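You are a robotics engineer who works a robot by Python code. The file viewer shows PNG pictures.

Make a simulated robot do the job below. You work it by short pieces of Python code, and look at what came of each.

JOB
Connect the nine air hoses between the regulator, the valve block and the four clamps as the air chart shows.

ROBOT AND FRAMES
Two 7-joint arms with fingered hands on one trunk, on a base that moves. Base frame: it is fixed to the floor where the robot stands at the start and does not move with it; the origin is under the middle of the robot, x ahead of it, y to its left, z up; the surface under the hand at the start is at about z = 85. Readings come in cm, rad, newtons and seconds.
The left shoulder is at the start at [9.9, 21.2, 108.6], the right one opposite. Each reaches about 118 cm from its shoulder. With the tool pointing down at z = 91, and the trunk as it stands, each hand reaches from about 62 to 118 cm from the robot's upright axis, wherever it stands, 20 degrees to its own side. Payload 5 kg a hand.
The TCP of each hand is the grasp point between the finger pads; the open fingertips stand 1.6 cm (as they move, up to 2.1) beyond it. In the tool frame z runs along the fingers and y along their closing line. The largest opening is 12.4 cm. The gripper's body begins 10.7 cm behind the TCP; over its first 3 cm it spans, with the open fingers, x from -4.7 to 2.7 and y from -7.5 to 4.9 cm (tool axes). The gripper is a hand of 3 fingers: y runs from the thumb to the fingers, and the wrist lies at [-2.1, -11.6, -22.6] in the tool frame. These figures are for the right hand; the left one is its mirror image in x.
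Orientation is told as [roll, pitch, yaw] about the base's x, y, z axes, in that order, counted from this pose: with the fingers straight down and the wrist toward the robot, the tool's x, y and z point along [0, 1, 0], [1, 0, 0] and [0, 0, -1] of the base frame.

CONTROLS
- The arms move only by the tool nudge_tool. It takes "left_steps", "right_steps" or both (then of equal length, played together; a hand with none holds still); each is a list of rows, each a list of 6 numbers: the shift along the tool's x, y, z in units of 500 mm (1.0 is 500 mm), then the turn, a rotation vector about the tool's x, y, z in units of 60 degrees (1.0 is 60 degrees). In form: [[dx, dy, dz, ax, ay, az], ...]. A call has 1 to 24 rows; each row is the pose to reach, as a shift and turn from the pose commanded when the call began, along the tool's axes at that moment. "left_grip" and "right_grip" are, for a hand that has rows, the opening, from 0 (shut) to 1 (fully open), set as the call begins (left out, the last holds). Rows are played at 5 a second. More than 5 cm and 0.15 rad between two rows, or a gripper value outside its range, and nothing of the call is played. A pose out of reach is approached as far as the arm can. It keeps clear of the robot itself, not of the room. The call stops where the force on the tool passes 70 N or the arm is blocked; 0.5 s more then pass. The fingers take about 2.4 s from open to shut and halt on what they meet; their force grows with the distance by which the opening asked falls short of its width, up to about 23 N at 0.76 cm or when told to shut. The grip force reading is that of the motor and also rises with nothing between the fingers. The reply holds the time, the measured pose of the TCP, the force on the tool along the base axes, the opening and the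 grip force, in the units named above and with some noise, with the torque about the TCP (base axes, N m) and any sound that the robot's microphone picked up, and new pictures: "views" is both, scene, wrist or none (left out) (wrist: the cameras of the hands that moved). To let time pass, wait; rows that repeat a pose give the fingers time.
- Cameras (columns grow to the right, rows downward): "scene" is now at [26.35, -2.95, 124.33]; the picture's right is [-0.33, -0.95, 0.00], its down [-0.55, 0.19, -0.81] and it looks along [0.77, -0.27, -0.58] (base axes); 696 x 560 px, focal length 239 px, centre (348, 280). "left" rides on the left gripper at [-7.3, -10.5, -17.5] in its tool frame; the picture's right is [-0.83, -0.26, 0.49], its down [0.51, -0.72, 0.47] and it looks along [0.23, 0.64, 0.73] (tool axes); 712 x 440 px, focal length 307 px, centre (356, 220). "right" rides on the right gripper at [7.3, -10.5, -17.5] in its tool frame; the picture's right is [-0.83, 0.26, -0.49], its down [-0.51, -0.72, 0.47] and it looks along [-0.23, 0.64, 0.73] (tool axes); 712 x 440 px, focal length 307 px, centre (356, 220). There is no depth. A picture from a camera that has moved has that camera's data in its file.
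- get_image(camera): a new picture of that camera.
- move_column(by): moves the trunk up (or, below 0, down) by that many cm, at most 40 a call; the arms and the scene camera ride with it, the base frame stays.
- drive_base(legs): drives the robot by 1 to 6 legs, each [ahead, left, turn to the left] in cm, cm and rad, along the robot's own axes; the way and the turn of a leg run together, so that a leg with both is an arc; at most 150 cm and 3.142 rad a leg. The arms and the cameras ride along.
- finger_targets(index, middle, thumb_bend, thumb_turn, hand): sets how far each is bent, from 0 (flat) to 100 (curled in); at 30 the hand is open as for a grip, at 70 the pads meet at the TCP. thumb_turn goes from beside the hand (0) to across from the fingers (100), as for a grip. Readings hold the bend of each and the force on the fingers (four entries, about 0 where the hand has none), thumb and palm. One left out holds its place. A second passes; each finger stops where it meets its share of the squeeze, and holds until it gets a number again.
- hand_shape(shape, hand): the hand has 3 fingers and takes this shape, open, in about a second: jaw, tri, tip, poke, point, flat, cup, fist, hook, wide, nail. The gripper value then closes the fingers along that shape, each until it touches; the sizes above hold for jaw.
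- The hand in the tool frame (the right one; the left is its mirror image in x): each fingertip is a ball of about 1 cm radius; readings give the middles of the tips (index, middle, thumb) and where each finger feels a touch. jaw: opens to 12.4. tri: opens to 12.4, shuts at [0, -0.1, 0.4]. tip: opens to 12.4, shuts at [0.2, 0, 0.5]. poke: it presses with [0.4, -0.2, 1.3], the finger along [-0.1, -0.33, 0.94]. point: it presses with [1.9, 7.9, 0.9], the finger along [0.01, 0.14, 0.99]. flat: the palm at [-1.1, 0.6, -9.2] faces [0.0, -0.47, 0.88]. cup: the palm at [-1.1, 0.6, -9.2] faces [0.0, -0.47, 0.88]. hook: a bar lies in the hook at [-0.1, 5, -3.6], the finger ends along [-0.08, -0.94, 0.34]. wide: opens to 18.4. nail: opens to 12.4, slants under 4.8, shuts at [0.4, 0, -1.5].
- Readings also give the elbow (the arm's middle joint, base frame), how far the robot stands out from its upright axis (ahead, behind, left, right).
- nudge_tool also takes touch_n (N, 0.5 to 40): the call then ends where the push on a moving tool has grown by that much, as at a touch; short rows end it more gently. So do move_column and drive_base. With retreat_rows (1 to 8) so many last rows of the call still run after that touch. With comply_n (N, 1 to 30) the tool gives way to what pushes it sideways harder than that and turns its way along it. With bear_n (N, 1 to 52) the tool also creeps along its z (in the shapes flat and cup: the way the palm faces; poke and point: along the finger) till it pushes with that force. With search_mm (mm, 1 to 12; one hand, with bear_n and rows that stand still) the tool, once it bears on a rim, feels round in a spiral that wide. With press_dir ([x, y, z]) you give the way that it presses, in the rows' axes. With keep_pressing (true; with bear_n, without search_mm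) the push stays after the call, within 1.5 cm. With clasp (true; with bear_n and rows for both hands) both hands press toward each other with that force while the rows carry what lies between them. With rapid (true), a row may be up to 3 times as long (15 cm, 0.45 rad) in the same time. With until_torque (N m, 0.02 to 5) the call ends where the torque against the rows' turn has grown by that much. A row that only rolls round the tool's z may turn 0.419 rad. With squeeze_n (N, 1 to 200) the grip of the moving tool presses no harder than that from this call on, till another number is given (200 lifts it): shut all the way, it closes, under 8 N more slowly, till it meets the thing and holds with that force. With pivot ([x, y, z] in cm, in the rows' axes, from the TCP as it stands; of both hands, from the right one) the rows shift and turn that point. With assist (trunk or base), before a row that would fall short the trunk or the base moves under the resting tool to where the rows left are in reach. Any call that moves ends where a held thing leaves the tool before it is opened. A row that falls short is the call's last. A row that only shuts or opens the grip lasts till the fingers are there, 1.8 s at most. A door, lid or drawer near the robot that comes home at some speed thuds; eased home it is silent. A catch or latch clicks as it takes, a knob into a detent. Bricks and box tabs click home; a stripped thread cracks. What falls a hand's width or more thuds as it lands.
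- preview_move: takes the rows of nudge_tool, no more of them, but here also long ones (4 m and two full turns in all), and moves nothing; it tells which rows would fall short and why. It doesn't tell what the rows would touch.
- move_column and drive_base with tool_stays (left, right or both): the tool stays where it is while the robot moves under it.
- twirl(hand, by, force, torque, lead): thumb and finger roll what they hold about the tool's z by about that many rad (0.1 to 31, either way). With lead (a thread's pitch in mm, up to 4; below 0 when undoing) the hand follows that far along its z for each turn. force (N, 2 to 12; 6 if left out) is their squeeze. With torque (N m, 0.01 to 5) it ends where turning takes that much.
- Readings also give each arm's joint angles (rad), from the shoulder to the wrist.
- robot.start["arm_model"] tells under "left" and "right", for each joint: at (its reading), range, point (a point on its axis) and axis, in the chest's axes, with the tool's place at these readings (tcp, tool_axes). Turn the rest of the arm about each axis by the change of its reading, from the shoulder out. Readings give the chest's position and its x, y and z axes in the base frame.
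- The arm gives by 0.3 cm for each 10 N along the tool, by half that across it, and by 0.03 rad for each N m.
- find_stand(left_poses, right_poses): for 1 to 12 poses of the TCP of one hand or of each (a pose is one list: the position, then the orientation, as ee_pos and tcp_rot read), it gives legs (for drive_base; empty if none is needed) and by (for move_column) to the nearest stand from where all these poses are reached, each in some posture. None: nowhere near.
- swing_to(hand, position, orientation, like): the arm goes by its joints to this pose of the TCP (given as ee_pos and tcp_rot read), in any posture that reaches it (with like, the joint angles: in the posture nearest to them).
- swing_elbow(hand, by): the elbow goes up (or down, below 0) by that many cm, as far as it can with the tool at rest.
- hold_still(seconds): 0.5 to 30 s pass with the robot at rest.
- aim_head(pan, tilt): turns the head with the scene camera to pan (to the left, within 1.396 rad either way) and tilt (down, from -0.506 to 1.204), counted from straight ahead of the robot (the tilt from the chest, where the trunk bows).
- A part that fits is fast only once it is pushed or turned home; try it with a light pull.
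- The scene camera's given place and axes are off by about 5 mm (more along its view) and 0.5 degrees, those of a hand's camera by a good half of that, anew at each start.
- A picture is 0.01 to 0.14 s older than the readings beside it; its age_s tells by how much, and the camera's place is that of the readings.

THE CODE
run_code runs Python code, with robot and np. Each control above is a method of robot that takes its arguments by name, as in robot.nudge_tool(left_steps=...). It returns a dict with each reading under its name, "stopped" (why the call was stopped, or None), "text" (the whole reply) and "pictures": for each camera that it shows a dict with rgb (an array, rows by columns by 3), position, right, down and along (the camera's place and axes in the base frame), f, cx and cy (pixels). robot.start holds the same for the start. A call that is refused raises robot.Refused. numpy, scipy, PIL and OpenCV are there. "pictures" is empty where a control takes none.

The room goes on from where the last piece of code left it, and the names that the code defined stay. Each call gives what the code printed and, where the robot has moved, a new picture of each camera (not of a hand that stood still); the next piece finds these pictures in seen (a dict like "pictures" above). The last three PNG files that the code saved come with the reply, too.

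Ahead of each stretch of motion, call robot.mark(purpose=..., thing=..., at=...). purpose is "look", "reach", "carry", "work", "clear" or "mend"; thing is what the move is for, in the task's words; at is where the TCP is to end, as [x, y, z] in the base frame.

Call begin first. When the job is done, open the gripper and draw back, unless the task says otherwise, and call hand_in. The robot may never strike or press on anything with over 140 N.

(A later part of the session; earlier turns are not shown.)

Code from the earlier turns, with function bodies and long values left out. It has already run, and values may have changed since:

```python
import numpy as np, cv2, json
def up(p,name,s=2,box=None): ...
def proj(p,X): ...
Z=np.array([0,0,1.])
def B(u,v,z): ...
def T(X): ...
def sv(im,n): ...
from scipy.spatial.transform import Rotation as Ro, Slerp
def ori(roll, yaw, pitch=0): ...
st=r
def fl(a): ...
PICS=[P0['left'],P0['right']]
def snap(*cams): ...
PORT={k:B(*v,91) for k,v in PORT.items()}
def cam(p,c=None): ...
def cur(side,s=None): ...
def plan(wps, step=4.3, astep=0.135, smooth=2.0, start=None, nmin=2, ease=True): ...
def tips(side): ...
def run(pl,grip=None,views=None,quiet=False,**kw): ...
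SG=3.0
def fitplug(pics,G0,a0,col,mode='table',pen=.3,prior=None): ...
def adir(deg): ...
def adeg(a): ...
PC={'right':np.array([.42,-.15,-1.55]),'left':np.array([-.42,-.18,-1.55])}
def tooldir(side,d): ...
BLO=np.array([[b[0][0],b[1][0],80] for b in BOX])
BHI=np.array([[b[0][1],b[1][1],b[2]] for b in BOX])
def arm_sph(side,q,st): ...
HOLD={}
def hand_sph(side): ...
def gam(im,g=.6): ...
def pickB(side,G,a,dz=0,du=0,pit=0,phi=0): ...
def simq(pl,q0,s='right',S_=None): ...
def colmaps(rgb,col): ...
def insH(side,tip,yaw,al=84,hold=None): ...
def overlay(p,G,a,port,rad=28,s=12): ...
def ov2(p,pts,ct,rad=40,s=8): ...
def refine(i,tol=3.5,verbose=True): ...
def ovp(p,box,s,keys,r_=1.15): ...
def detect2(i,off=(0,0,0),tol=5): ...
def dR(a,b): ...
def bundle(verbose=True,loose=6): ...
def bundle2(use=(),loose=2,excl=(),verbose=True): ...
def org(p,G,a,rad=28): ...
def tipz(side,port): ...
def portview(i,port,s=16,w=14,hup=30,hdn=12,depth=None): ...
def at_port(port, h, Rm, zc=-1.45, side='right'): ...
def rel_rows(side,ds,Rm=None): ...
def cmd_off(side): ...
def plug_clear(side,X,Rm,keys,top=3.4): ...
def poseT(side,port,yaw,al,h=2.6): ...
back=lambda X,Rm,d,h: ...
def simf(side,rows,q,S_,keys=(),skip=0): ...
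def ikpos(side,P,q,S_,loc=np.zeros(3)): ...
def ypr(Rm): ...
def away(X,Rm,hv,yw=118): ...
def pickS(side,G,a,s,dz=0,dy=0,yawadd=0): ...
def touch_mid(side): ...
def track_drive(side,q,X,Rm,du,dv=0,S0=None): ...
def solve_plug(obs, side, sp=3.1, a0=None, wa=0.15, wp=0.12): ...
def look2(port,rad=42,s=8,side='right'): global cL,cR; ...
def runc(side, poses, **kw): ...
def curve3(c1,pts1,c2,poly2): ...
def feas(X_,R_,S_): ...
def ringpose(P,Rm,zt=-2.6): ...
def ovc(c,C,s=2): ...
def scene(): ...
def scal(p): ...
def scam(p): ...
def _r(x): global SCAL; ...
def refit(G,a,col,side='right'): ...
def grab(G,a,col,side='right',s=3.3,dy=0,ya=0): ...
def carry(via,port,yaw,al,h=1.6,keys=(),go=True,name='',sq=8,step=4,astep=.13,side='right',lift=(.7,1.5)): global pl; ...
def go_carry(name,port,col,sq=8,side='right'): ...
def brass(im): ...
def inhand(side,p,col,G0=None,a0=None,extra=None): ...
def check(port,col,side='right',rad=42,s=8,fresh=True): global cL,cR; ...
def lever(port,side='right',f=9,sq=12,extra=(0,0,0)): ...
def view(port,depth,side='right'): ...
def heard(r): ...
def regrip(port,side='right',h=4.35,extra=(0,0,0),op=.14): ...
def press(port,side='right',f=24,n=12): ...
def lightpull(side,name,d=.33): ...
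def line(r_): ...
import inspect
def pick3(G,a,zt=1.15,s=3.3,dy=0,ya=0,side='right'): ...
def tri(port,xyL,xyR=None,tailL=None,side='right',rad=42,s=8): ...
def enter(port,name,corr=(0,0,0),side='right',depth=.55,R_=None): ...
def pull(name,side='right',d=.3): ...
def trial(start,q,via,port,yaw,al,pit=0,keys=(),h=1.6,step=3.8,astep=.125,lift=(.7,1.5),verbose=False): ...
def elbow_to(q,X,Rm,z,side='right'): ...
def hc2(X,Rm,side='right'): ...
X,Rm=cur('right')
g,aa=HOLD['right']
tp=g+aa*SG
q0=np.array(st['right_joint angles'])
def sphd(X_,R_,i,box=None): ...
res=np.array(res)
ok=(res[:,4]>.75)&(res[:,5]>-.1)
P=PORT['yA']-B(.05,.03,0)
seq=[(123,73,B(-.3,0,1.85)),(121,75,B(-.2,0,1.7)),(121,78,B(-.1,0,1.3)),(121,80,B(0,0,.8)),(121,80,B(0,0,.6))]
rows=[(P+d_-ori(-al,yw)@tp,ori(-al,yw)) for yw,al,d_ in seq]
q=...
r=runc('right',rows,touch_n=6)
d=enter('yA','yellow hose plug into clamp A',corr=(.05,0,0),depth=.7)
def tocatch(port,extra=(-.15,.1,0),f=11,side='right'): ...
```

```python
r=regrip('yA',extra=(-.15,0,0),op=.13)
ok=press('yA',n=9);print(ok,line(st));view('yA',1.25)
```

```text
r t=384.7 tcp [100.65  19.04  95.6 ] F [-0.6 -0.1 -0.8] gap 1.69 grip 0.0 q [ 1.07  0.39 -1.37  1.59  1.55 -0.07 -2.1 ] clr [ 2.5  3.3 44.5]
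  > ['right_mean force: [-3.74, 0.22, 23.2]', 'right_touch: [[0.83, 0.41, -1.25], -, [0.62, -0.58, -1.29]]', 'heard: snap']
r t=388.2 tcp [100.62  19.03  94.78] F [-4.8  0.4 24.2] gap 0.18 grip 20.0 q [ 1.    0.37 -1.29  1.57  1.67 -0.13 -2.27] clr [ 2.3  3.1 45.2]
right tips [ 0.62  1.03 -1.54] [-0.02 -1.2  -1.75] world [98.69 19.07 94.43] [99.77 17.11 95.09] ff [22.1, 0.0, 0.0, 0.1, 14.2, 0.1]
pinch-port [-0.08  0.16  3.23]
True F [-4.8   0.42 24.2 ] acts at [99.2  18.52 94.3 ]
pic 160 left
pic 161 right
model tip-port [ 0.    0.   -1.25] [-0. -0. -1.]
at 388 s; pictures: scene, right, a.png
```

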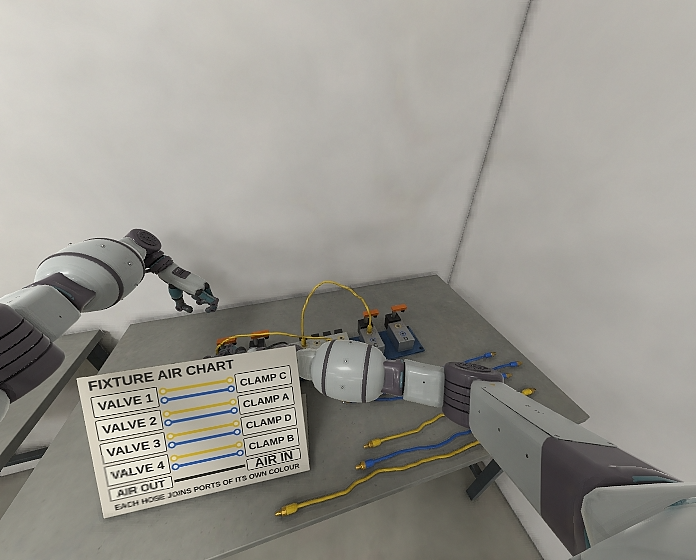

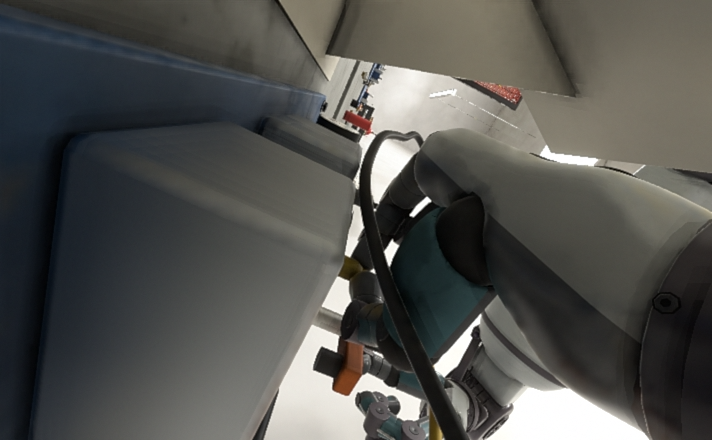

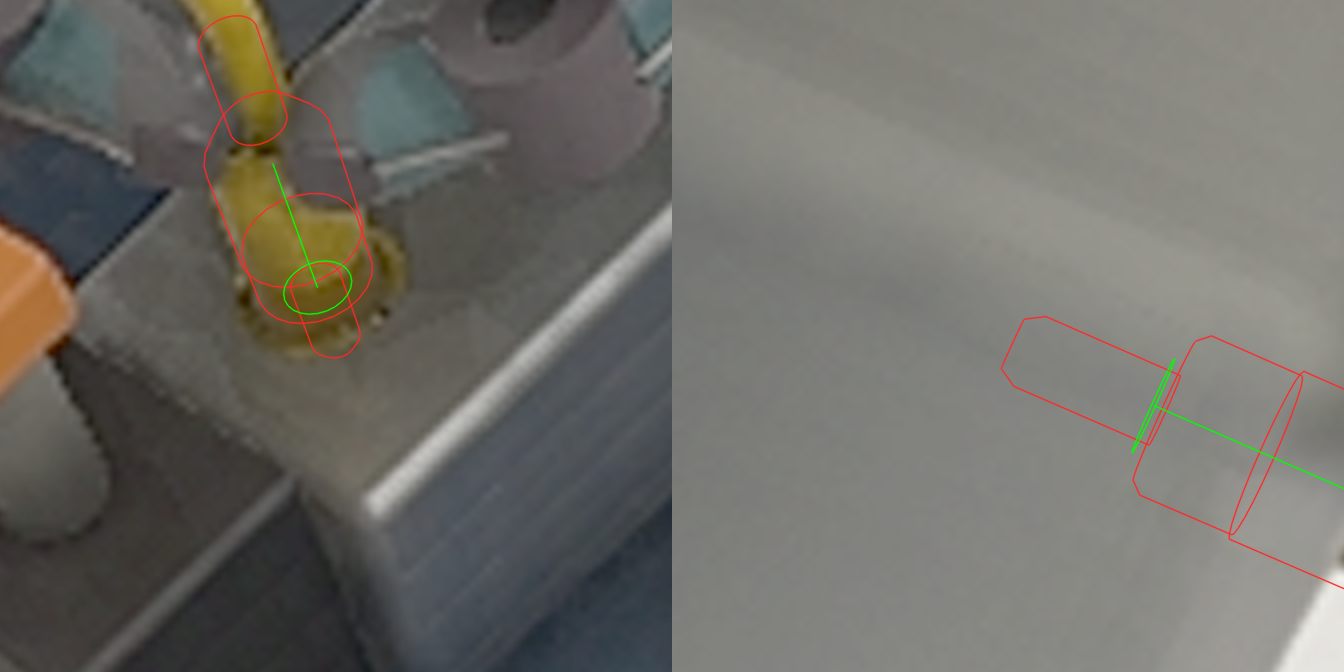

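```python
r=pull('yellow hose plug in clamp A');view('yA',1.25)
X,Rm=cur('right');m=Rm@np.array([.45,-.2,-1.4])
def about(X,Rm,R2,d): return (X+m+d-R2@(Rm.T@m),R2)
w=[about(X,Rm,ori(-79,122),-Rm[:,2]*.9+Z*.5),about(X,Rm,ori(-76,126),-Rm[:,2]*2+Z*1.6),(B(98.3,13,100),ori(-70,130)),(B(96.5,2,103),ori(-60,131)),(B(92,-10,104),ori(-45,128)),(B(86,-20,103),ori(-25,130))]
pl=plan({'right':w},step=3.5,astep=.11,smooth=1.5);q=np.array(st['right_joint angles'])
for x in pl['right']:
    s3=simf('right',[x],q,st,('IN','y1','yA'));q=s3['q'];print(T(x[0]).round(1),q,s3['cl'][:2],s3['hb'],s3['pc'])
```

```text
> ['right_touch: [[0.96, 0.09, -1.27], -, [0.94, -0.67, -1.39]]']
r t=390.6 tcp [100.52  18.97  95.1 ] F [-2.4  1.2 -0.8] gap 0.02 grip 20.5 q [ 0.99  0.37 -1.26  1.58  1.55 -0.15 -2.17] clr [ 2.7  3.2 45.2]
pull [] None
pic 162 left
pic 163 right
model tip-port [ 0.    0.   -1.25] [-0.  0. -1.]
[99.9 18.6 95.7] [ 1.    0.39 -1.27  1.61  1.5  -0.18 -2.1 ] [3.  3.4] 1.2 0.6
[98.9 17.4 97.1] [ 1.04  0.43 -1.27  1.66  1.57 -0.27 -2.1 ] [3.9 3.7] 2.7 2.1
[98.5 14.9 98.9] [ 1.08  0.48 -1.25  1.7   1.65 -0.36 -2.1 ] [3.8 4.8] 4.3 4.5
[ 98.1  11.8 100.3] [ 1.11  0.54 -1.24  1.74  1.7  -0.44 -2.07] [4.7 6.5] 5.5 7.5
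[ 97.6   8.6 101.2] [ 1.13  0.6  -1.24  1.78  1.72 -0.49 -2.03] [3.8 8.9] 6.6 7.6
[ 97.    5.3 102.1] [ 1.15  0.66 -1.23  1.82  1.76 -0.55 -2.  ] [ 3.2 11.7] 8.0 7.3
[ 96.4   2.1 102.9] [ 1.17  0.71 -1.22  1.85  1.79 -0.6  -1.97] [ 2.4 14.5] 9.0 7.7
[ 95.3  -1.1 103.3] [ 1.2   0.77 -1.23  1.88  1.8  -0.65 -1.91] [ 1.6 17.1] 9.0 8.3
[ 94.1  -4.3 103.5] [ 1.22  0.83 -1.23  1.92  1.81 -0.69 -1.86] [ 2.2 19.6] 9.0 9
[ 93.   -7.5 103.8] [ 1.24  0.89 -1.24  1.95  1.83 -0.74 -1.81] [ 2.  22.2] 9.0 9
[ 91.6 -10.6 103.9] [ 1.26  0.94 -1.24  1.97  1.86 -0.81 -1.77] [ 3.4 24.5] 9.0 9
[ 89.9 -13.5 103.6] [ 1.28  0.98 -1.25  1.98  1.89 -0.9  -1.74] [ 5.5 26.6] 9.0 9
[ 88.2 -16.4 103.4] [ 1.31  1.01 -1.26  1.98  1.93 -0.99 -1.71] [ 7.8 28.4] 9.0 9
[ 86.6 -19.  103.1] [ 1.33  1.04 -1.27  1.98  1.95 -1.07 -1.69] [10.  29.9] 9.0 9
[ 86. -20. 103.] [ 1.33  1.05 -1.28  1.97  1.96 -1.1  -1.68] [10.8 30.4] 9.0 9
at 391 s; pictures: scene, right, a.png
```

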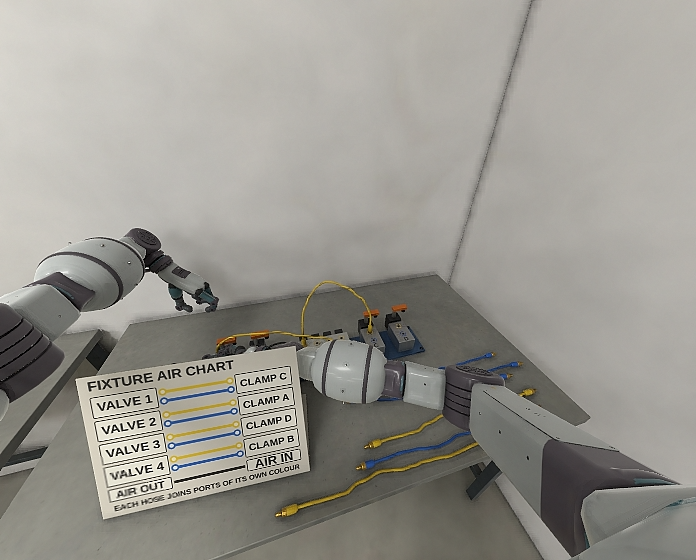

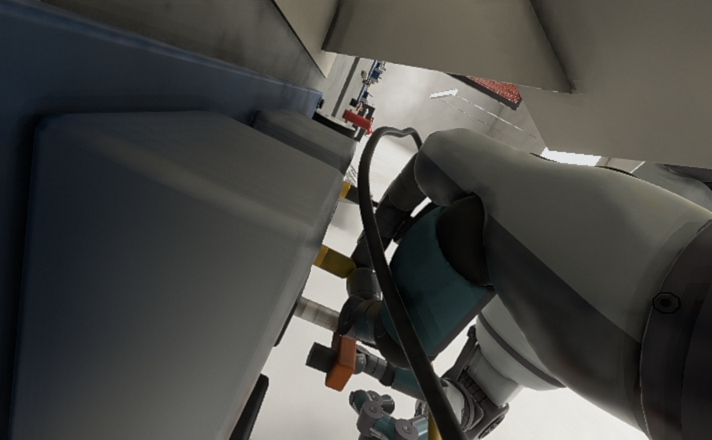

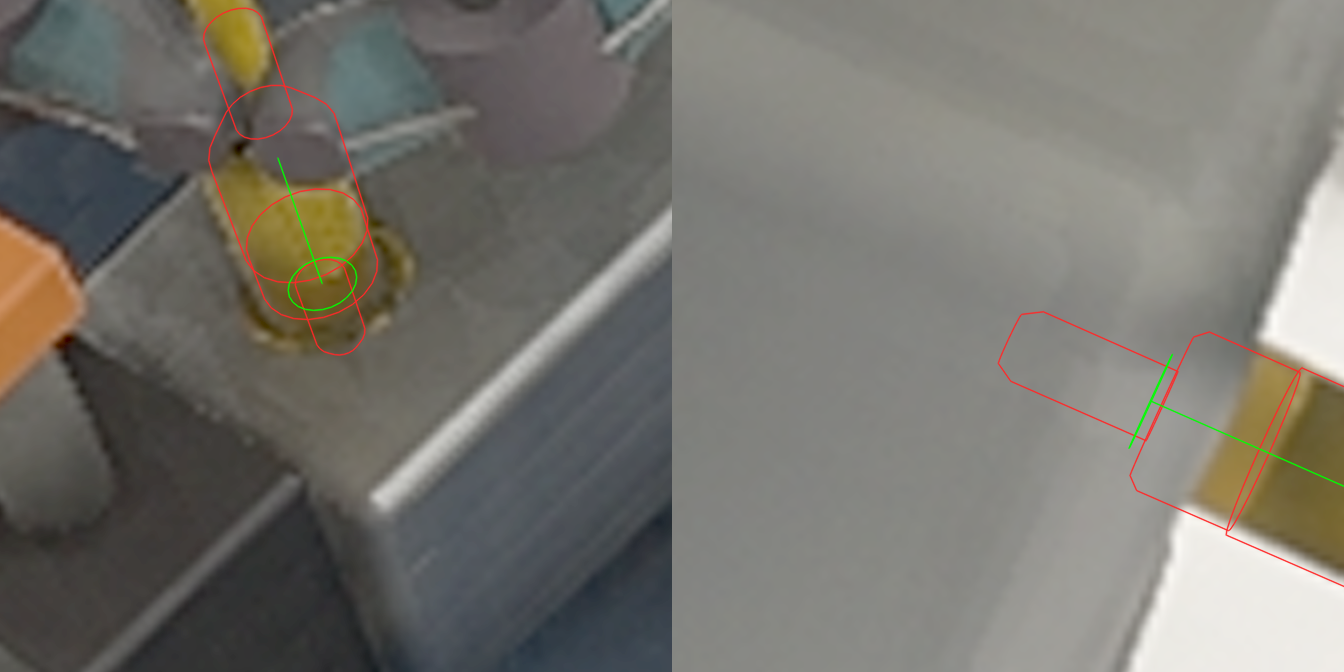

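```python
w=w[:2]+[(B(98.8,13,100),ori(-70,130)),(B(98,2,103),ori(-60,132)),(B(94,-10,104),ori(-45,130)),(B(86,-20,103),ori(-25,130))]
pl=plan({'right':w},step=3.5,astep=.11,smooth=1.5);s_=simf('right',pl['right'],np.array(st['right_joint angles']),st,('IN','y1'));print(s_)
robot.mark(purpose='clear',thing='yellow hose plug in clamp A',at=fl(w[-1][0]))
run({'right':[(X,Rm)]*2+pl['right']},grip={'right':.16})
snap('left','right');cL=refine(len(PICS)-2,verbose=False);up({'rgb':gam(cL['rgb'])},'a.png',4,(200,0,520,190))
SC=scam(scene());up({'rgb':gam(SC['rgb'])},'b.png',6,(200,270,440,420))
```

```text
{'q': array([ 1.33,  1.05, -1.28,  1.97,  1.96, -1.1 , -1.68]), 'mg': np.float64(0.54), 'cl': array([ 3. ,  3.4, 19.7]), 'dq': np.float64(0.1), 'bad': 0, 'hb': 1.2, 'pc': np.float64(5.6), 'n': 15, 'elb': array([ 57., -66., 125.])}
r t=395.2 tcp [ 86.24 -19.83 103.35] F [0.  0.  1.2] gap 1.99 grip 0.1 q [ 1.32  1.03 -1.25  1.97  1.96 -1.12 -1.67] clr [10.6 30.3 20. ]
pic 164 left
pic 165 right
at 395 s; pictures: scene, right, a.png, b.png
```

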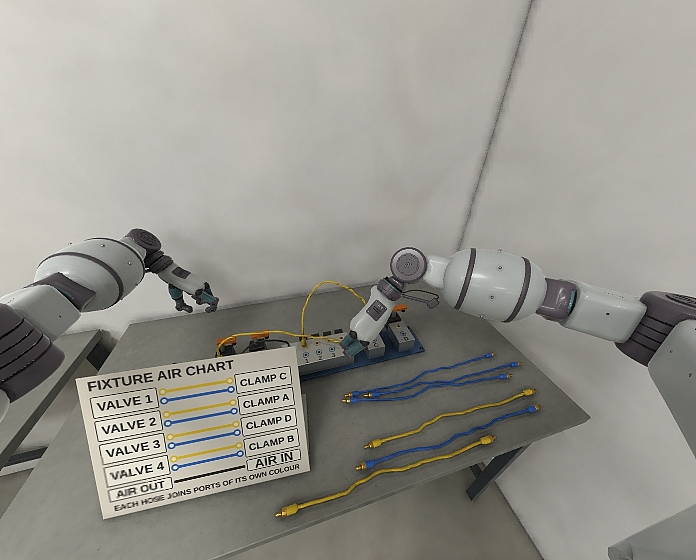

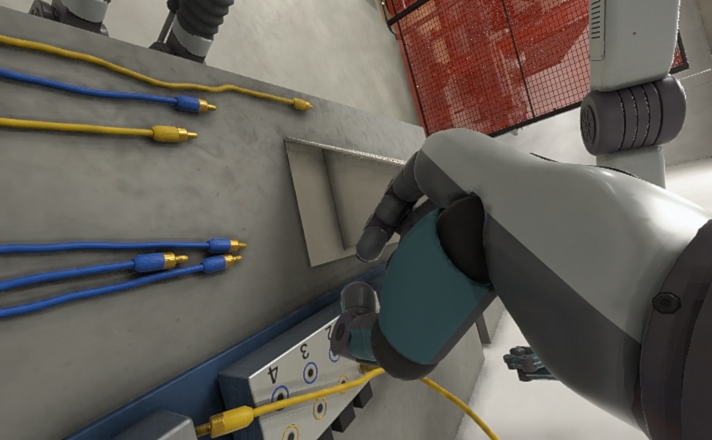

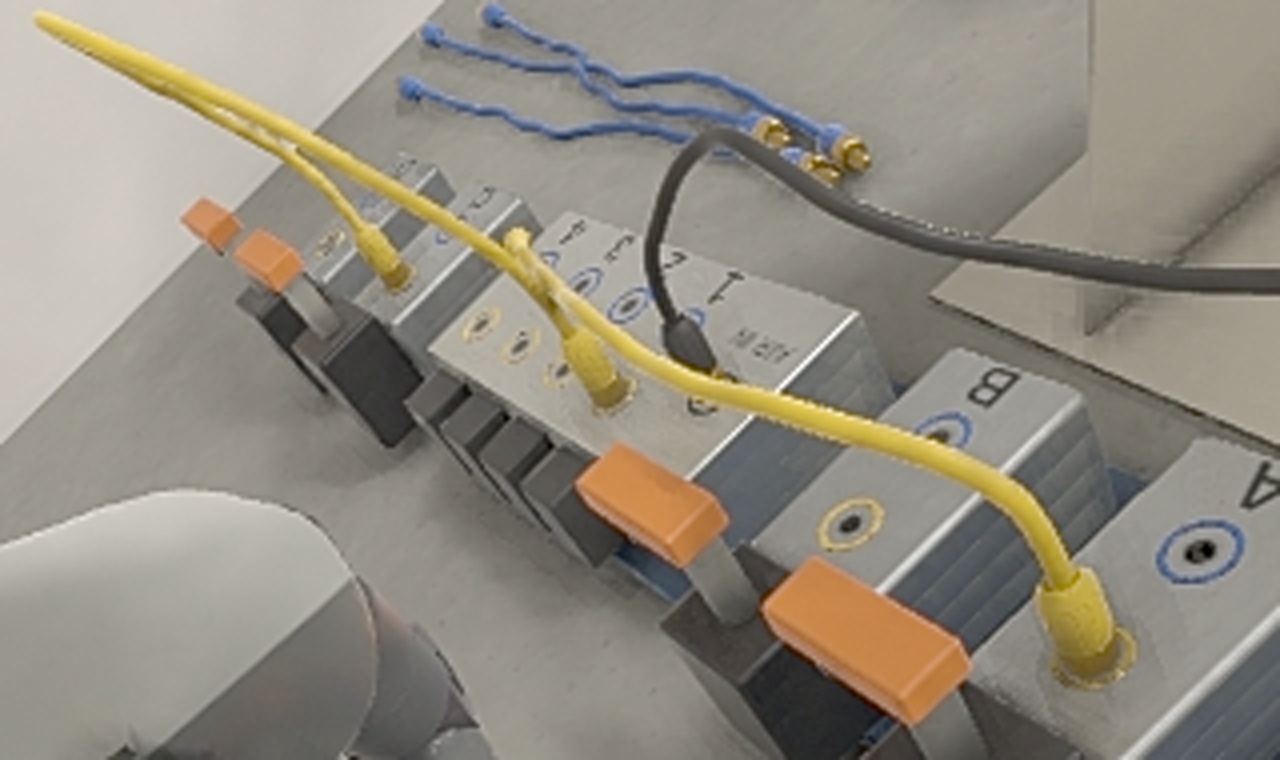

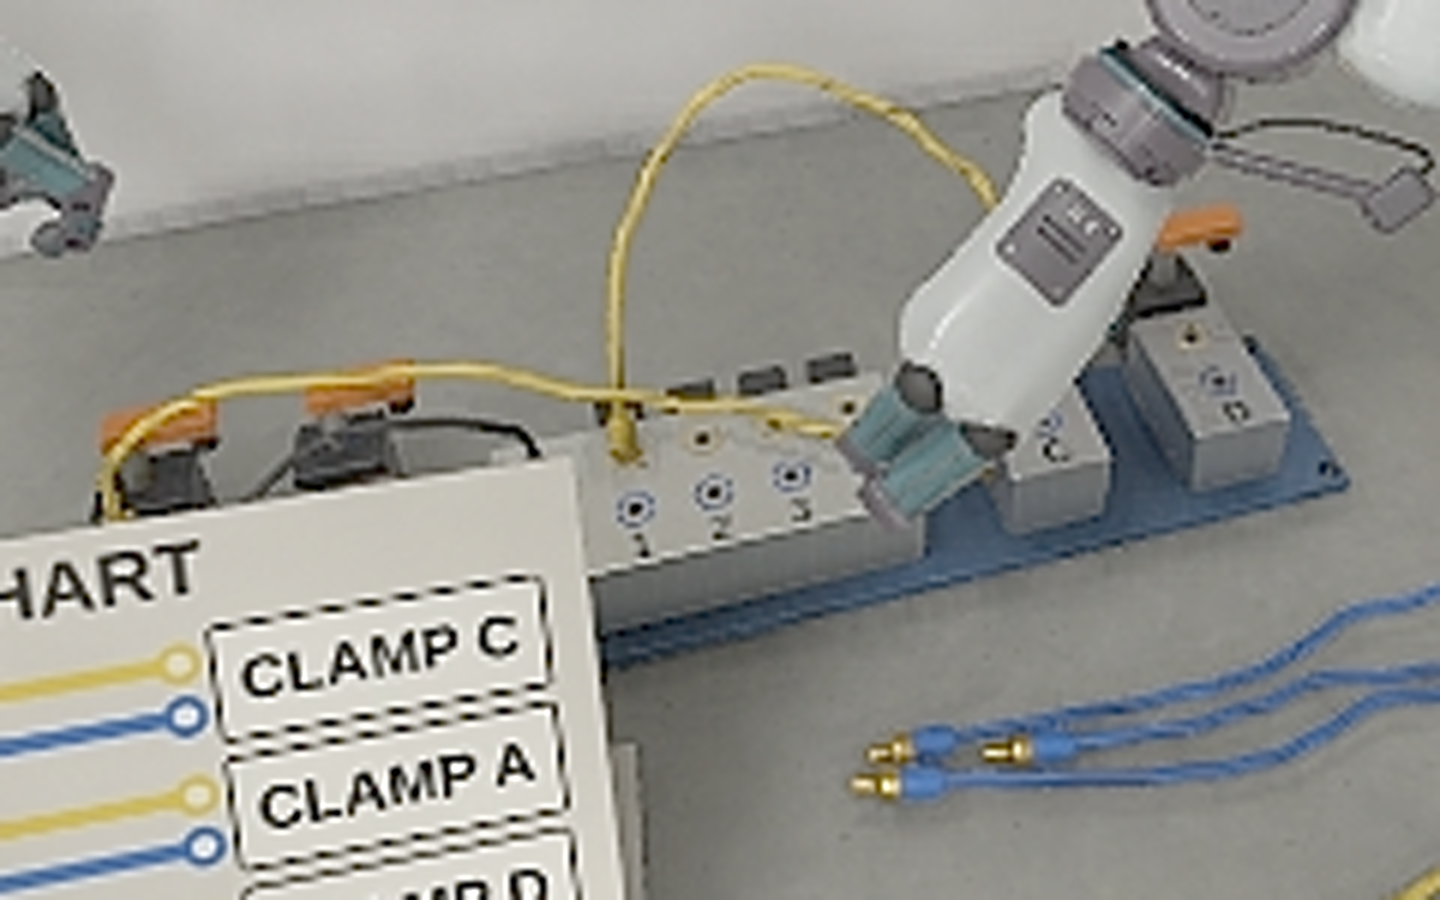

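```python
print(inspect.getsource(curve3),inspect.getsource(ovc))
cR=refine(165,verbose=False)
G,a,ov,sc=fitplug([cR,cL],B(96.3,-24,91.6),adir(-100)-Z*.1,'y',mode='free');a/=np.linalg.norm(a);print(T(G),T(a),adeg(a),sc,T(G+a*SG));sv(ov,'a.png')
up({'rgb':gam(cR['rgb'])},'b.png',5,(150,340,400,440))
```

```text
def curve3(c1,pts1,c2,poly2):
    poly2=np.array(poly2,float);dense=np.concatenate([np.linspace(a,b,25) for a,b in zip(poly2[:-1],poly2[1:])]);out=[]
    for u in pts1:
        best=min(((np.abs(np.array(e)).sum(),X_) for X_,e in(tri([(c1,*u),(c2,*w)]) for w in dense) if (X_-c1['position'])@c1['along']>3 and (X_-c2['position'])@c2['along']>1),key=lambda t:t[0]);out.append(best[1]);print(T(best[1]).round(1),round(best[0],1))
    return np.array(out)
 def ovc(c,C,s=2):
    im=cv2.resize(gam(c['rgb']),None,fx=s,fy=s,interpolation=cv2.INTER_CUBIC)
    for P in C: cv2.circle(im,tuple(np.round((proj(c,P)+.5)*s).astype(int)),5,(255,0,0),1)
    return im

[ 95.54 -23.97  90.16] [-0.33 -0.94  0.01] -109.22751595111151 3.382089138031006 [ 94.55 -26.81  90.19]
at 395 s; pictures: a.png, b.png
```

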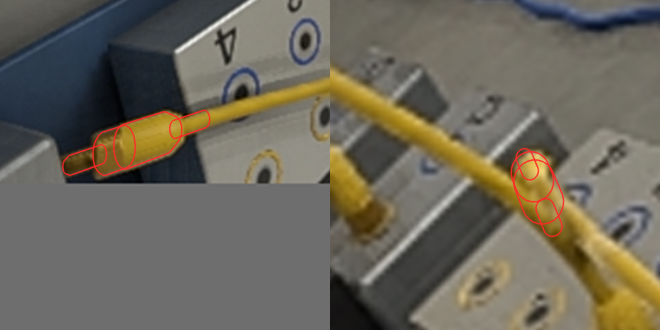

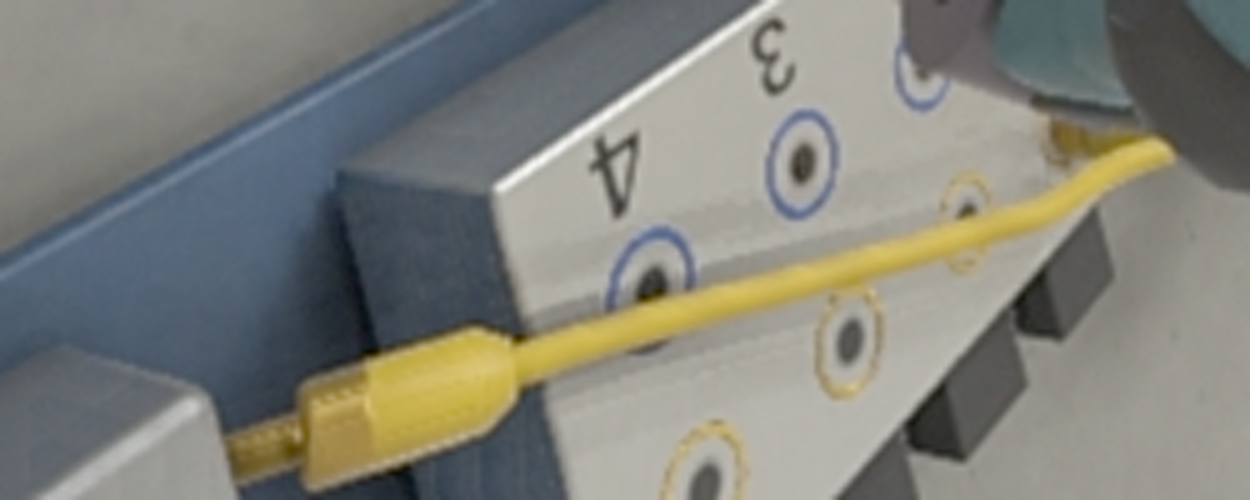

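```python
tiptri=tri
def tri(obs):
    A=np.zeros((3,3));b=np.zeros(3)
    for c,u,v in obs:
        d=c['along']+c['right']*(u-c['cx'])/c['f']+c['down']*(v-c['cy'])/c['f'];d/=np.linalg.norm(d);M=np.eye(3)-np.outer(d,d);A+=M;b+=M@c['position']
    X_=np.linalg.solve(A,b);return X_,[proj(c,X_)-np.array([u,v]) for c,u,v in obs]
def ray(c,u,v):
    d=c['along']+c['right']*(u-c['cx'])/c['f']+c['down']*(v-c['cy'])/c['f'];return d/np.linalg.norm(d)
for z in(90.8,91.1,91.4,91.7):
    d=ray(cR,253.6,412);Pt=cR['position']+d*(z-cR['position'][2])/d[2];d2=ray(cR,211.2,427)
    o=cR['position']-Pt;b_=o@d2;disc=b_*b_-(o@o-3.15**2)
    print(z,T(Pt),proj(cL,Pt),disc,[ (T(cR['position']+d2*t),proj(cL,cR['position']+d2*t)) for t in ([-b_-np.sqrt(disc),-b_+np.sqrt(disc)] if disc>0 else [-b_])])
up({'rgb':gam(cL['rgb'])},'a.png',24,(310,45,350,85))
S6=lambda x,y:(200+x/6-.42,270+y/6-.42)
ARCH=curve3(SC,[S6(*p) for p in[(615,370),(615,260),(650,160),(710,90),(770,68),(850,90),(930,140),(995,200)]],cL,[(200+x/4-.4,y/4-.4) for x,y in[(575,335),(520,270),(400,190),(250,110),(40,18),(150,90),(280,150),(360,225)]])
```

```text
90.8 [ 95.86 -22.43  90.8 ] [330.12  63.43] -1.1817473190358214 [(array([ 95.39, -25.35,  89.28]), array([329.76,  65.34]))]
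91.1 [ 95.7 -22.6  91.1] [329.46  61.35] -0.9228015576086364 [(array([ 95.23, -25.49,  89.59]), array([329.14,  63.34]))]
91.4 [ 95.54 -22.78  91.4 ] [328.79  59.26] -0.6669107674223369 [(array([ 95.08, -25.63,  89.91]), array([328.51,  61.33]))]
91.7 [ 95.39 -22.95  91.7 ] [328.13  57.16] -0.4140749484773778 [(array([ 94.93, -25.77,  90.23]), array([327.88,  59.32]))]
[100.3  -7.   97.5] 0.1
[103.7  -7.9 102.1] 0.1
[105.4 -10.4 107.1] 0.1
[106.6 -14.  110.2] 0.1
[106.7 -17.3 110.7] 3.6
[106.  -21.5 109.3] 0.4
[104.6 -25.6 106.1] 0.4
[102.8 -28.9 102.6] 0.1
at 395 s; pictures: a.png
```

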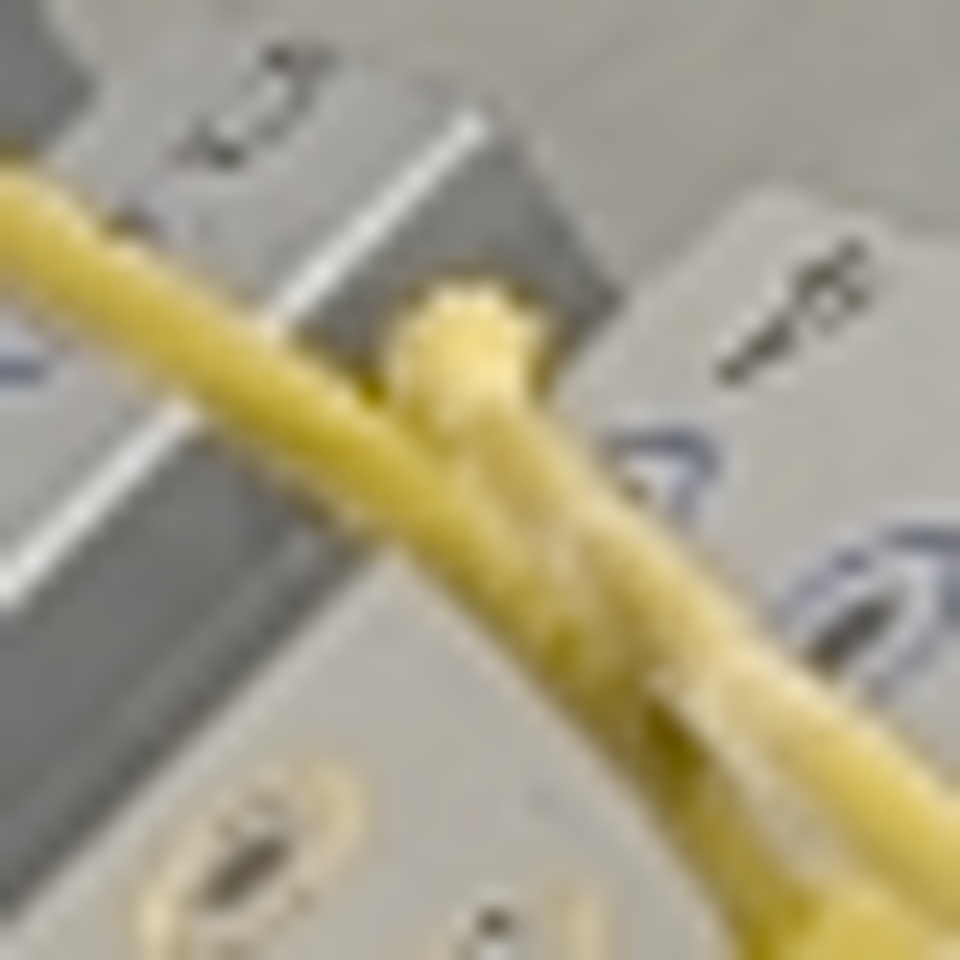

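```python
a=B(-.23,-.94,-.26);a/=np.linalg.norm(a);G=B(95.56,-22.75,91.35)+a*1.5
sv(np.hstack([overlay(cR,G,a,PORT['y4'],42,8),overlay(cL,G,a,PORT['y4'],28,12)]),'a.png')
def dense(C,n=6): return np.concatenate([np.linspace(p,q_,n) for p,q_ in zip(C[:-1],C[1:])])
HOSES={'y1':dense(np.vstack([PORT['y1']+Z*3.3,ARCH,PORT['yC']+Z*6,PORT['yC']+Z*3.3]))}
def hose_clear(X,Rm,q=None,keys=None,side='right'):
    if q is None: H=hand_sph(side);C=X+H[:,:3]@Rm.T;Rr=H[:,3]
    else: C,Rr=arm_sph(side,q,st)
    P=np.vstack([v for k,v in HOSES.items() if keys is None or k in keys]);d=np.linalg.norm(C[:,None]-P[None],axis=2)-Rr[:,None]-.33
    return round(float(d.min()),1),int(np.unravel_index(d.argmin(),d.shape)[0])
def pickF(G,a,phi,zt=1.2,s=3.3):
    y0=np.cross(a,Z);y0/=np.linalg.norm(y0);z0=np.cross(a,y0)
    if z0[2]>0: y0=-y0;z0=-z0
    Rm=np.c_[a,y0,z0]@Ro.from_rotvec([np.radians(phi),0,0]).as_matrix();return G-a*(s-SG)-Rm@np.array([PC['right'][0],PC['right'][1],-zt]),Rm
print(PC,np.linalg.det(pickF(G,a,0)[1]))
q0=np.array(st['right_joint angles'])
for phi in(-10,0,10,15,20,25,30):
    pk=pickF(G,a,phi);hv=(pk[0]-pk[1][:,2]*4.5,pk[1]);p_=plan({'right':[hv,pk]});s_=simf('right',p_['right'],q0,st)
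    print(phi,T(pk[1][:,2]),hc2(*pk),hose_clear(*pk,s_['q']),hose_clear(*hv),round(plug_clear('right',*pk,('yC',)),1),s_['q'],s_['mg'],s_['bad'])
```

```text
{'right': array([ 0.42, -0.15, -1.55]), 'left': array([-0.42, -0.18, -1.55])} 1.0000000000000002
-10 [-0.11  0.29 -0.95] (0.9, 9, 8, 21.0) (-2.7, 14) (-0.9, 12) 1.6 [ 1.37  0.59 -1.43  1.16  2.03 -1.81 -2.44] 0.19 0
0 [ 0.06  0.25 -0.97] (0.8, 1, 0, 20.1) (-0.2, 14) (1.4, 10) 2.1 [ 1.36  0.67 -1.4   1.33  1.92 -1.66 -2.36] 0.34 0
10 [ 0.23  0.21 -0.95] (0.4, 1, 0, 19.3) (2.2, 11) (2.8, 10) 2.5 [ 1.36  0.74 -1.4   1.48  1.81 -1.51 -2.28] 0.48 0
15 [ 0.31  0.18 -0.93] (0.2, 1, 0, 19.0) (2.7, 10) (3.6, 9) 2.9 [ 1.36  0.77 -1.41  1.56  1.74 -1.44 -2.23] 0.55 0
20 [ 0.39  0.16 -0.91] (0.0, 1, 0, 18.7) (3.0, 10) (4.2, 9) 3.2 [ 1.36  0.79 -1.42  1.62  1.66 -1.37 -2.18] 0.56 0
25 [ 0.47  0.13 -0.88] (-0.1, 1, 0, 18.4) (3.4, 10) (4.7, 9) 3.3 [ 1.35  0.82 -1.43  1.69  1.58 -1.31 -2.13] 0.56 0
30 [ 0.54  0.1  -0.84] (-0.1, 1, 0, 18.2) (3.8, 10) (5.3, 9) 3.5 [ 1.35  0.84 -1.44  1.75  1.49 -1.25 -2.06] 0.55 0
at 395 s; pictures: a.png
```

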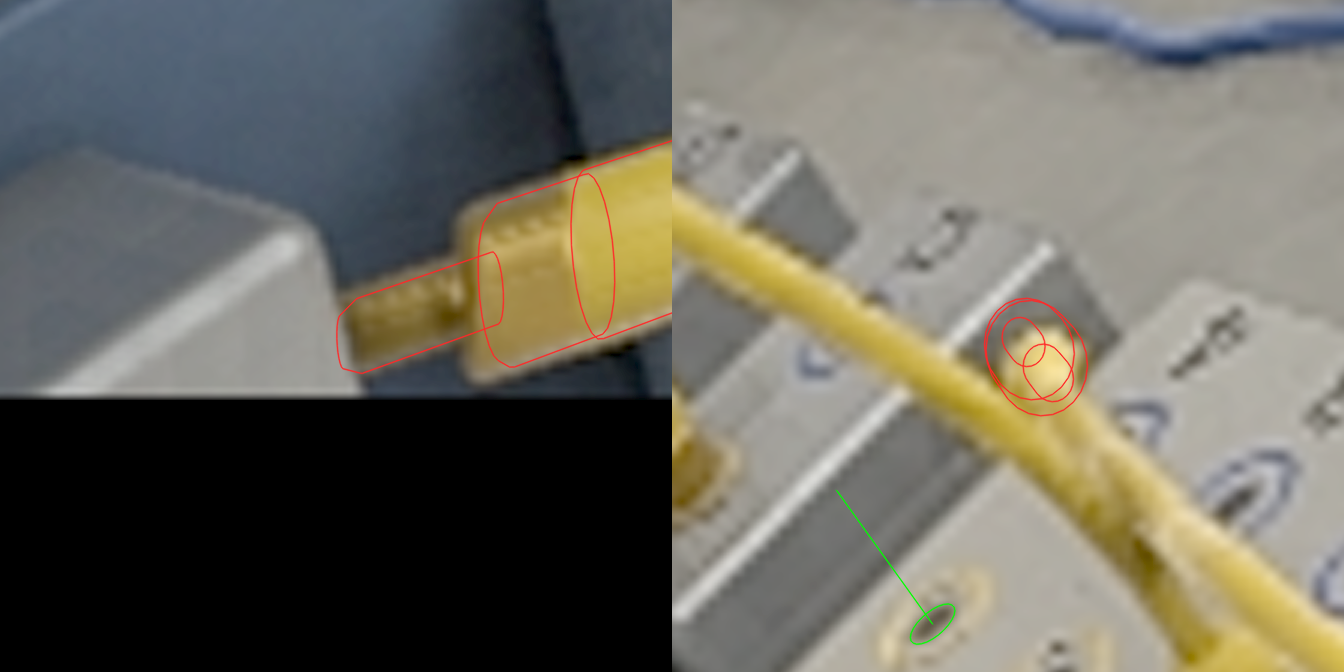

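```python
a=B(-.2,-.92,-.33);a/=np.linalg.norm(a);G=B(95.56,-22.8,91.35)+a*1.6
ah=B(-.12,-.95,-.29);ah/=np.linalg.norm(ah);pk=pickF(G,ah,10);hv=(pk[0]-pk[1][:,2]*4.5,pk[1]);print(hc2(*pk),hose_clear(*pk),hose_clear(*hv))
pl=plan({'right':[(hv[0]+B(-2,.5,2.5),ori(-18,160,8)),hv]},step=3.5);s_=simf('right',pl['right']+[pk],np.array(st['right_joint angles']),st);print(s_,min(hose_clear(*x) for x in pl['right']))
robot.mark(purpose='reach',thing='yellow hose from clamp A, free plug',at=fl(pk[0]))
r=run(pl,grip={'right':.18})
snap('left','right');cL=refine(len(PICS)-2,verbose=False);cR=cam(PICS[-1]);SC=scam(scene())
G2,a2,ov,sc=fitplug([cR,cL],G,a,'y',mode='free',prior=lambda G_,a_:((G_-a_*1.6)[2]-91.35)**2*3);print(T(G2),T(a2),sc,T(G2+a2*SG));sv(ov,'a.png');up({'rgb':gam(cR['rgb'])},'b.png',6,(240,200,440,360))
```

```text
(0.7, 1, 0, 20.1) (1.9, 11) (2.5, 10)
{'q': array([ 1.36,  0.73, -1.4 ,  1.47,  1.81, -1.55, -2.4 ]), 'mg': np.float64(0.42), 'cl': array([10.8, 27.5, 20.3]), 'dq': np.float64(0.12), 'bad': 0, 'hb': 0.7, 'pc': 9, 'n': 9, 'elb': array([ 67., -56., 121.])} (2.5, 10)
r t=397.2 tcp [ 94.44 -24.52  94.11] F [-0.  -0.8 -0.5] gap 2.19 grip 0.0 q [ 1.4   0.78 -1.39  1.53  1.85 -1.59 -2.37] clr [19.7 29.  28.3]
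pic 166 left
pic 167 right
[ 95.22 -24.4   90.62] [-0.1  -0.91 -0.4 ] 2.348281279661129 [ 94.92 -27.13  89.43]
at 397 s; pictures: scene, right, a.png, b.png
```

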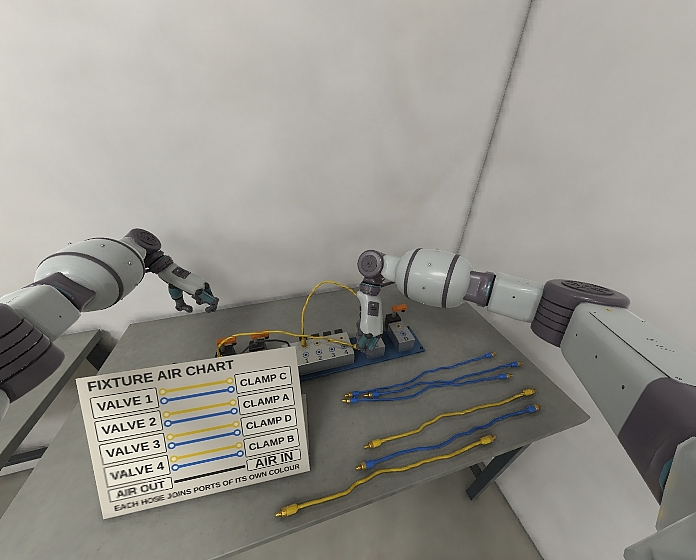

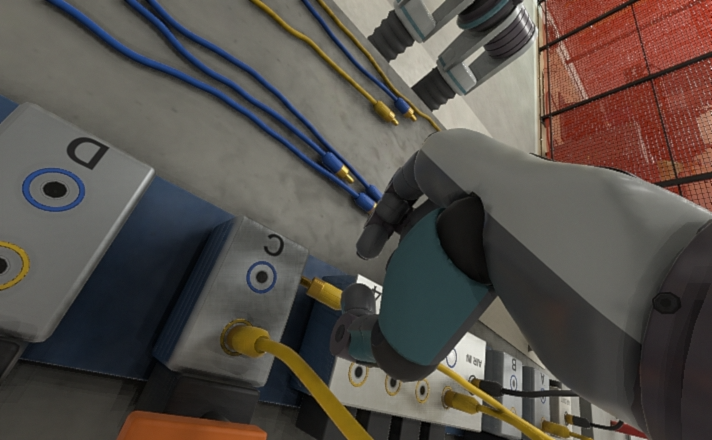

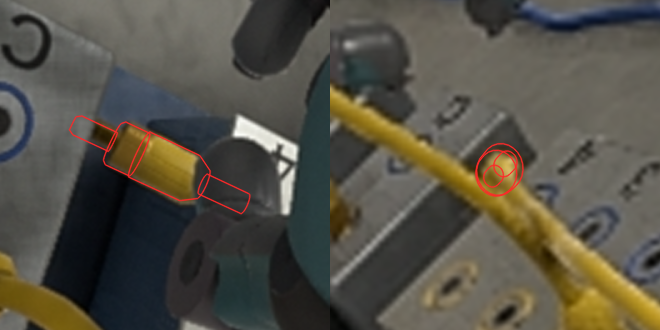

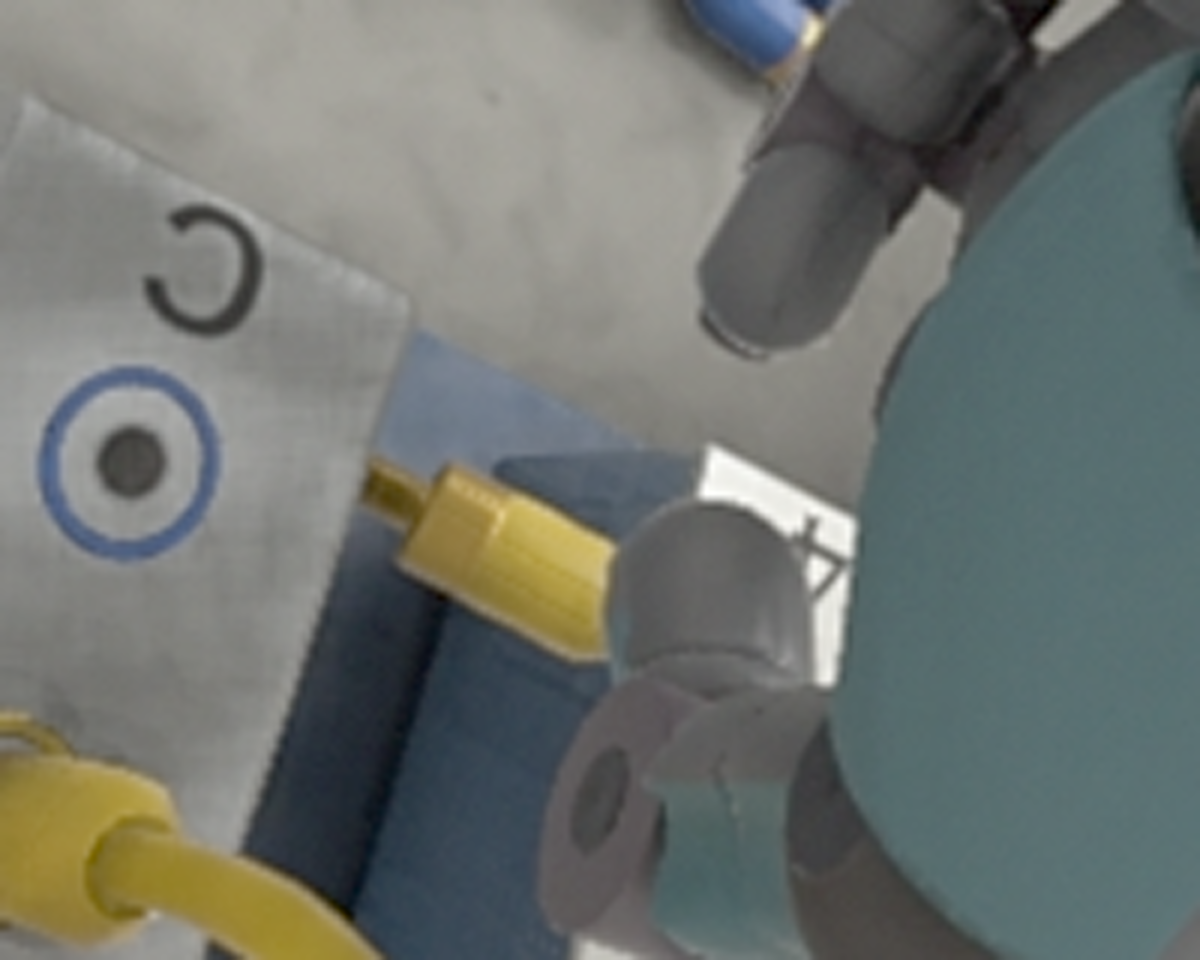

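```python
c165=refine(165,verbose=False);c167=refine(167,verbose=False)
print('raw vs refined',proj(cR,G2)-proj(c167,G2))
G3,a3,ov,sc=fitplug([c165,c167,cL],G2,a2,'y',mode='free');print(T(G3),T(a3),sc,T(G3+a3*SG),T(G3-a3*1.6));sv(ov,'a.png')
G4,a4,ov,sc=fitplug([cam(PICS[165]),cR,cL],G2,a2,'y',mode='free');print(T(G4),T(a4),sc)
```

```text
raw vs refined [-0.35  2.64]
[ 95.38 -24.1   90.46] [-0.12 -0.83 -0.55] 5.049235820770264 [ 95.02 -26.58  88.81] [ 95.58 -22.77  91.33]
[ 95.19 -24.1   90.45] [-0.13 -0.82 -0.55] 4.892362117767334
at 397 s; pictures: a.png
```

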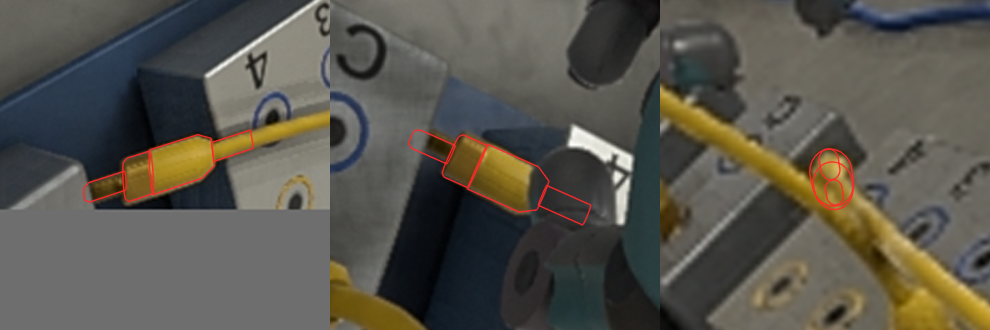

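```python
G=(G3+G4)/2;a=a3
def pickM(G,a,ah,phi,zt=1.2,s=3.3):
    ah=ah/np.linalg.norm(ah);return pickF(G-a*(s-SG),ah,phi,zt,SG)
for sl in(-.3,-.36,-.42):
  for phi in(6,10):
    pk=pickM(G,a,B(-.1,-np.sqrt(.99-sl*sl),sl),phi);print(sl,phi,hc2(*pk),[round(sphd(*pk,i),1) for i in(0,8,9)],hose_clear(*pk),round(plug_clear('right',*pk,('yC',)),1))
pk=pickM(G,a,B(-.1,-.93,-.35),8);X,Rm=cur('right');z_=pk[1][:,2]
r=run({'right':[(pk[0]-z_*d,pk[1]) for d in(3.3,2.2,1.2,.5,0,0)]},touch_n=3);print(line(r),T(pk[0]))
if not r['stopped']:
    r=run({'right':[cur('right')]*5},grip={'right':0},squeeze_n=6);tips('right')
```

```text
-0.3 6 (0.7, 1, 0, 20.5) [np.float64(0.5), np.float64(0.8), np.float64(1.5)] (0.7, 15) 2.4
-0.3 10 (0.6, 1, 0, 20.2) [np.float64(0.4), np.float64(0.8), np.float64(1.7)] (1.9, 15) 2.5
-0.36 6 (0.7, 1, 0, 20.8) [np.float64(0.5), np.float64(0.8), np.float64(1.4)] (0.8, 14) 2.1
-0.36 10 (0.6, 1, 0, 20.6) [np.float64(0.4), np.float64(0.9), np.float64(1.5)] (1.5, 11) 2.2
-0.42 6 (0.8, 1, 0, 21.2) [np.float64(0.4), np.float64(0.9), np.float64(1.2)] (0.7, 12) 1.8
-0.42 10 (0.6, 1, 0, 20.9) [np.float64(0.4), np.float64(0.9), np.float64(1.4)] (1.2, 11) 1.9
r t=400.1 tcp [ 95.31 -23.11  89.54] F [-0.6 -0.2  0.1] gap 2.19 grip 0.1 q [ 1.34  0.72 -1.38  1.42  1.85 -1.58 -2.48] clr [20.7 28.3 30.5]
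F [-0.64 -0.19  0.1 ] acts at [ 60.24 -32.89  94.3 ] [ 95.43 -23.04  89.63]
  > ['right_mean force: [0.12, -0.03, 0.22]', 'right_touch: [[0.58, 0.6, -1.41], -, [0.21, -0.88, -1.58]]']
r t=402.0 tcp [ 95.32 -23.12  89.56] F [-0.1 -0.6  0.9] gap 0.91 grip 6.1 q [ 1.34  0.72 -1.37  1.42  1.85 -1.58 -2.48] clr [20.7 28.3 30.5]
right tips [ 0.56  1.27 -1.37] [ 0.24 -1.65 -1.71] world [ 93.79 -23.89  90.48] [ 96.62 -24.14  91.28] ff [4.9, 0.0, 0.0, 0.1, 5.0, 0.1]
at 402 s; pictures: scene, right
```

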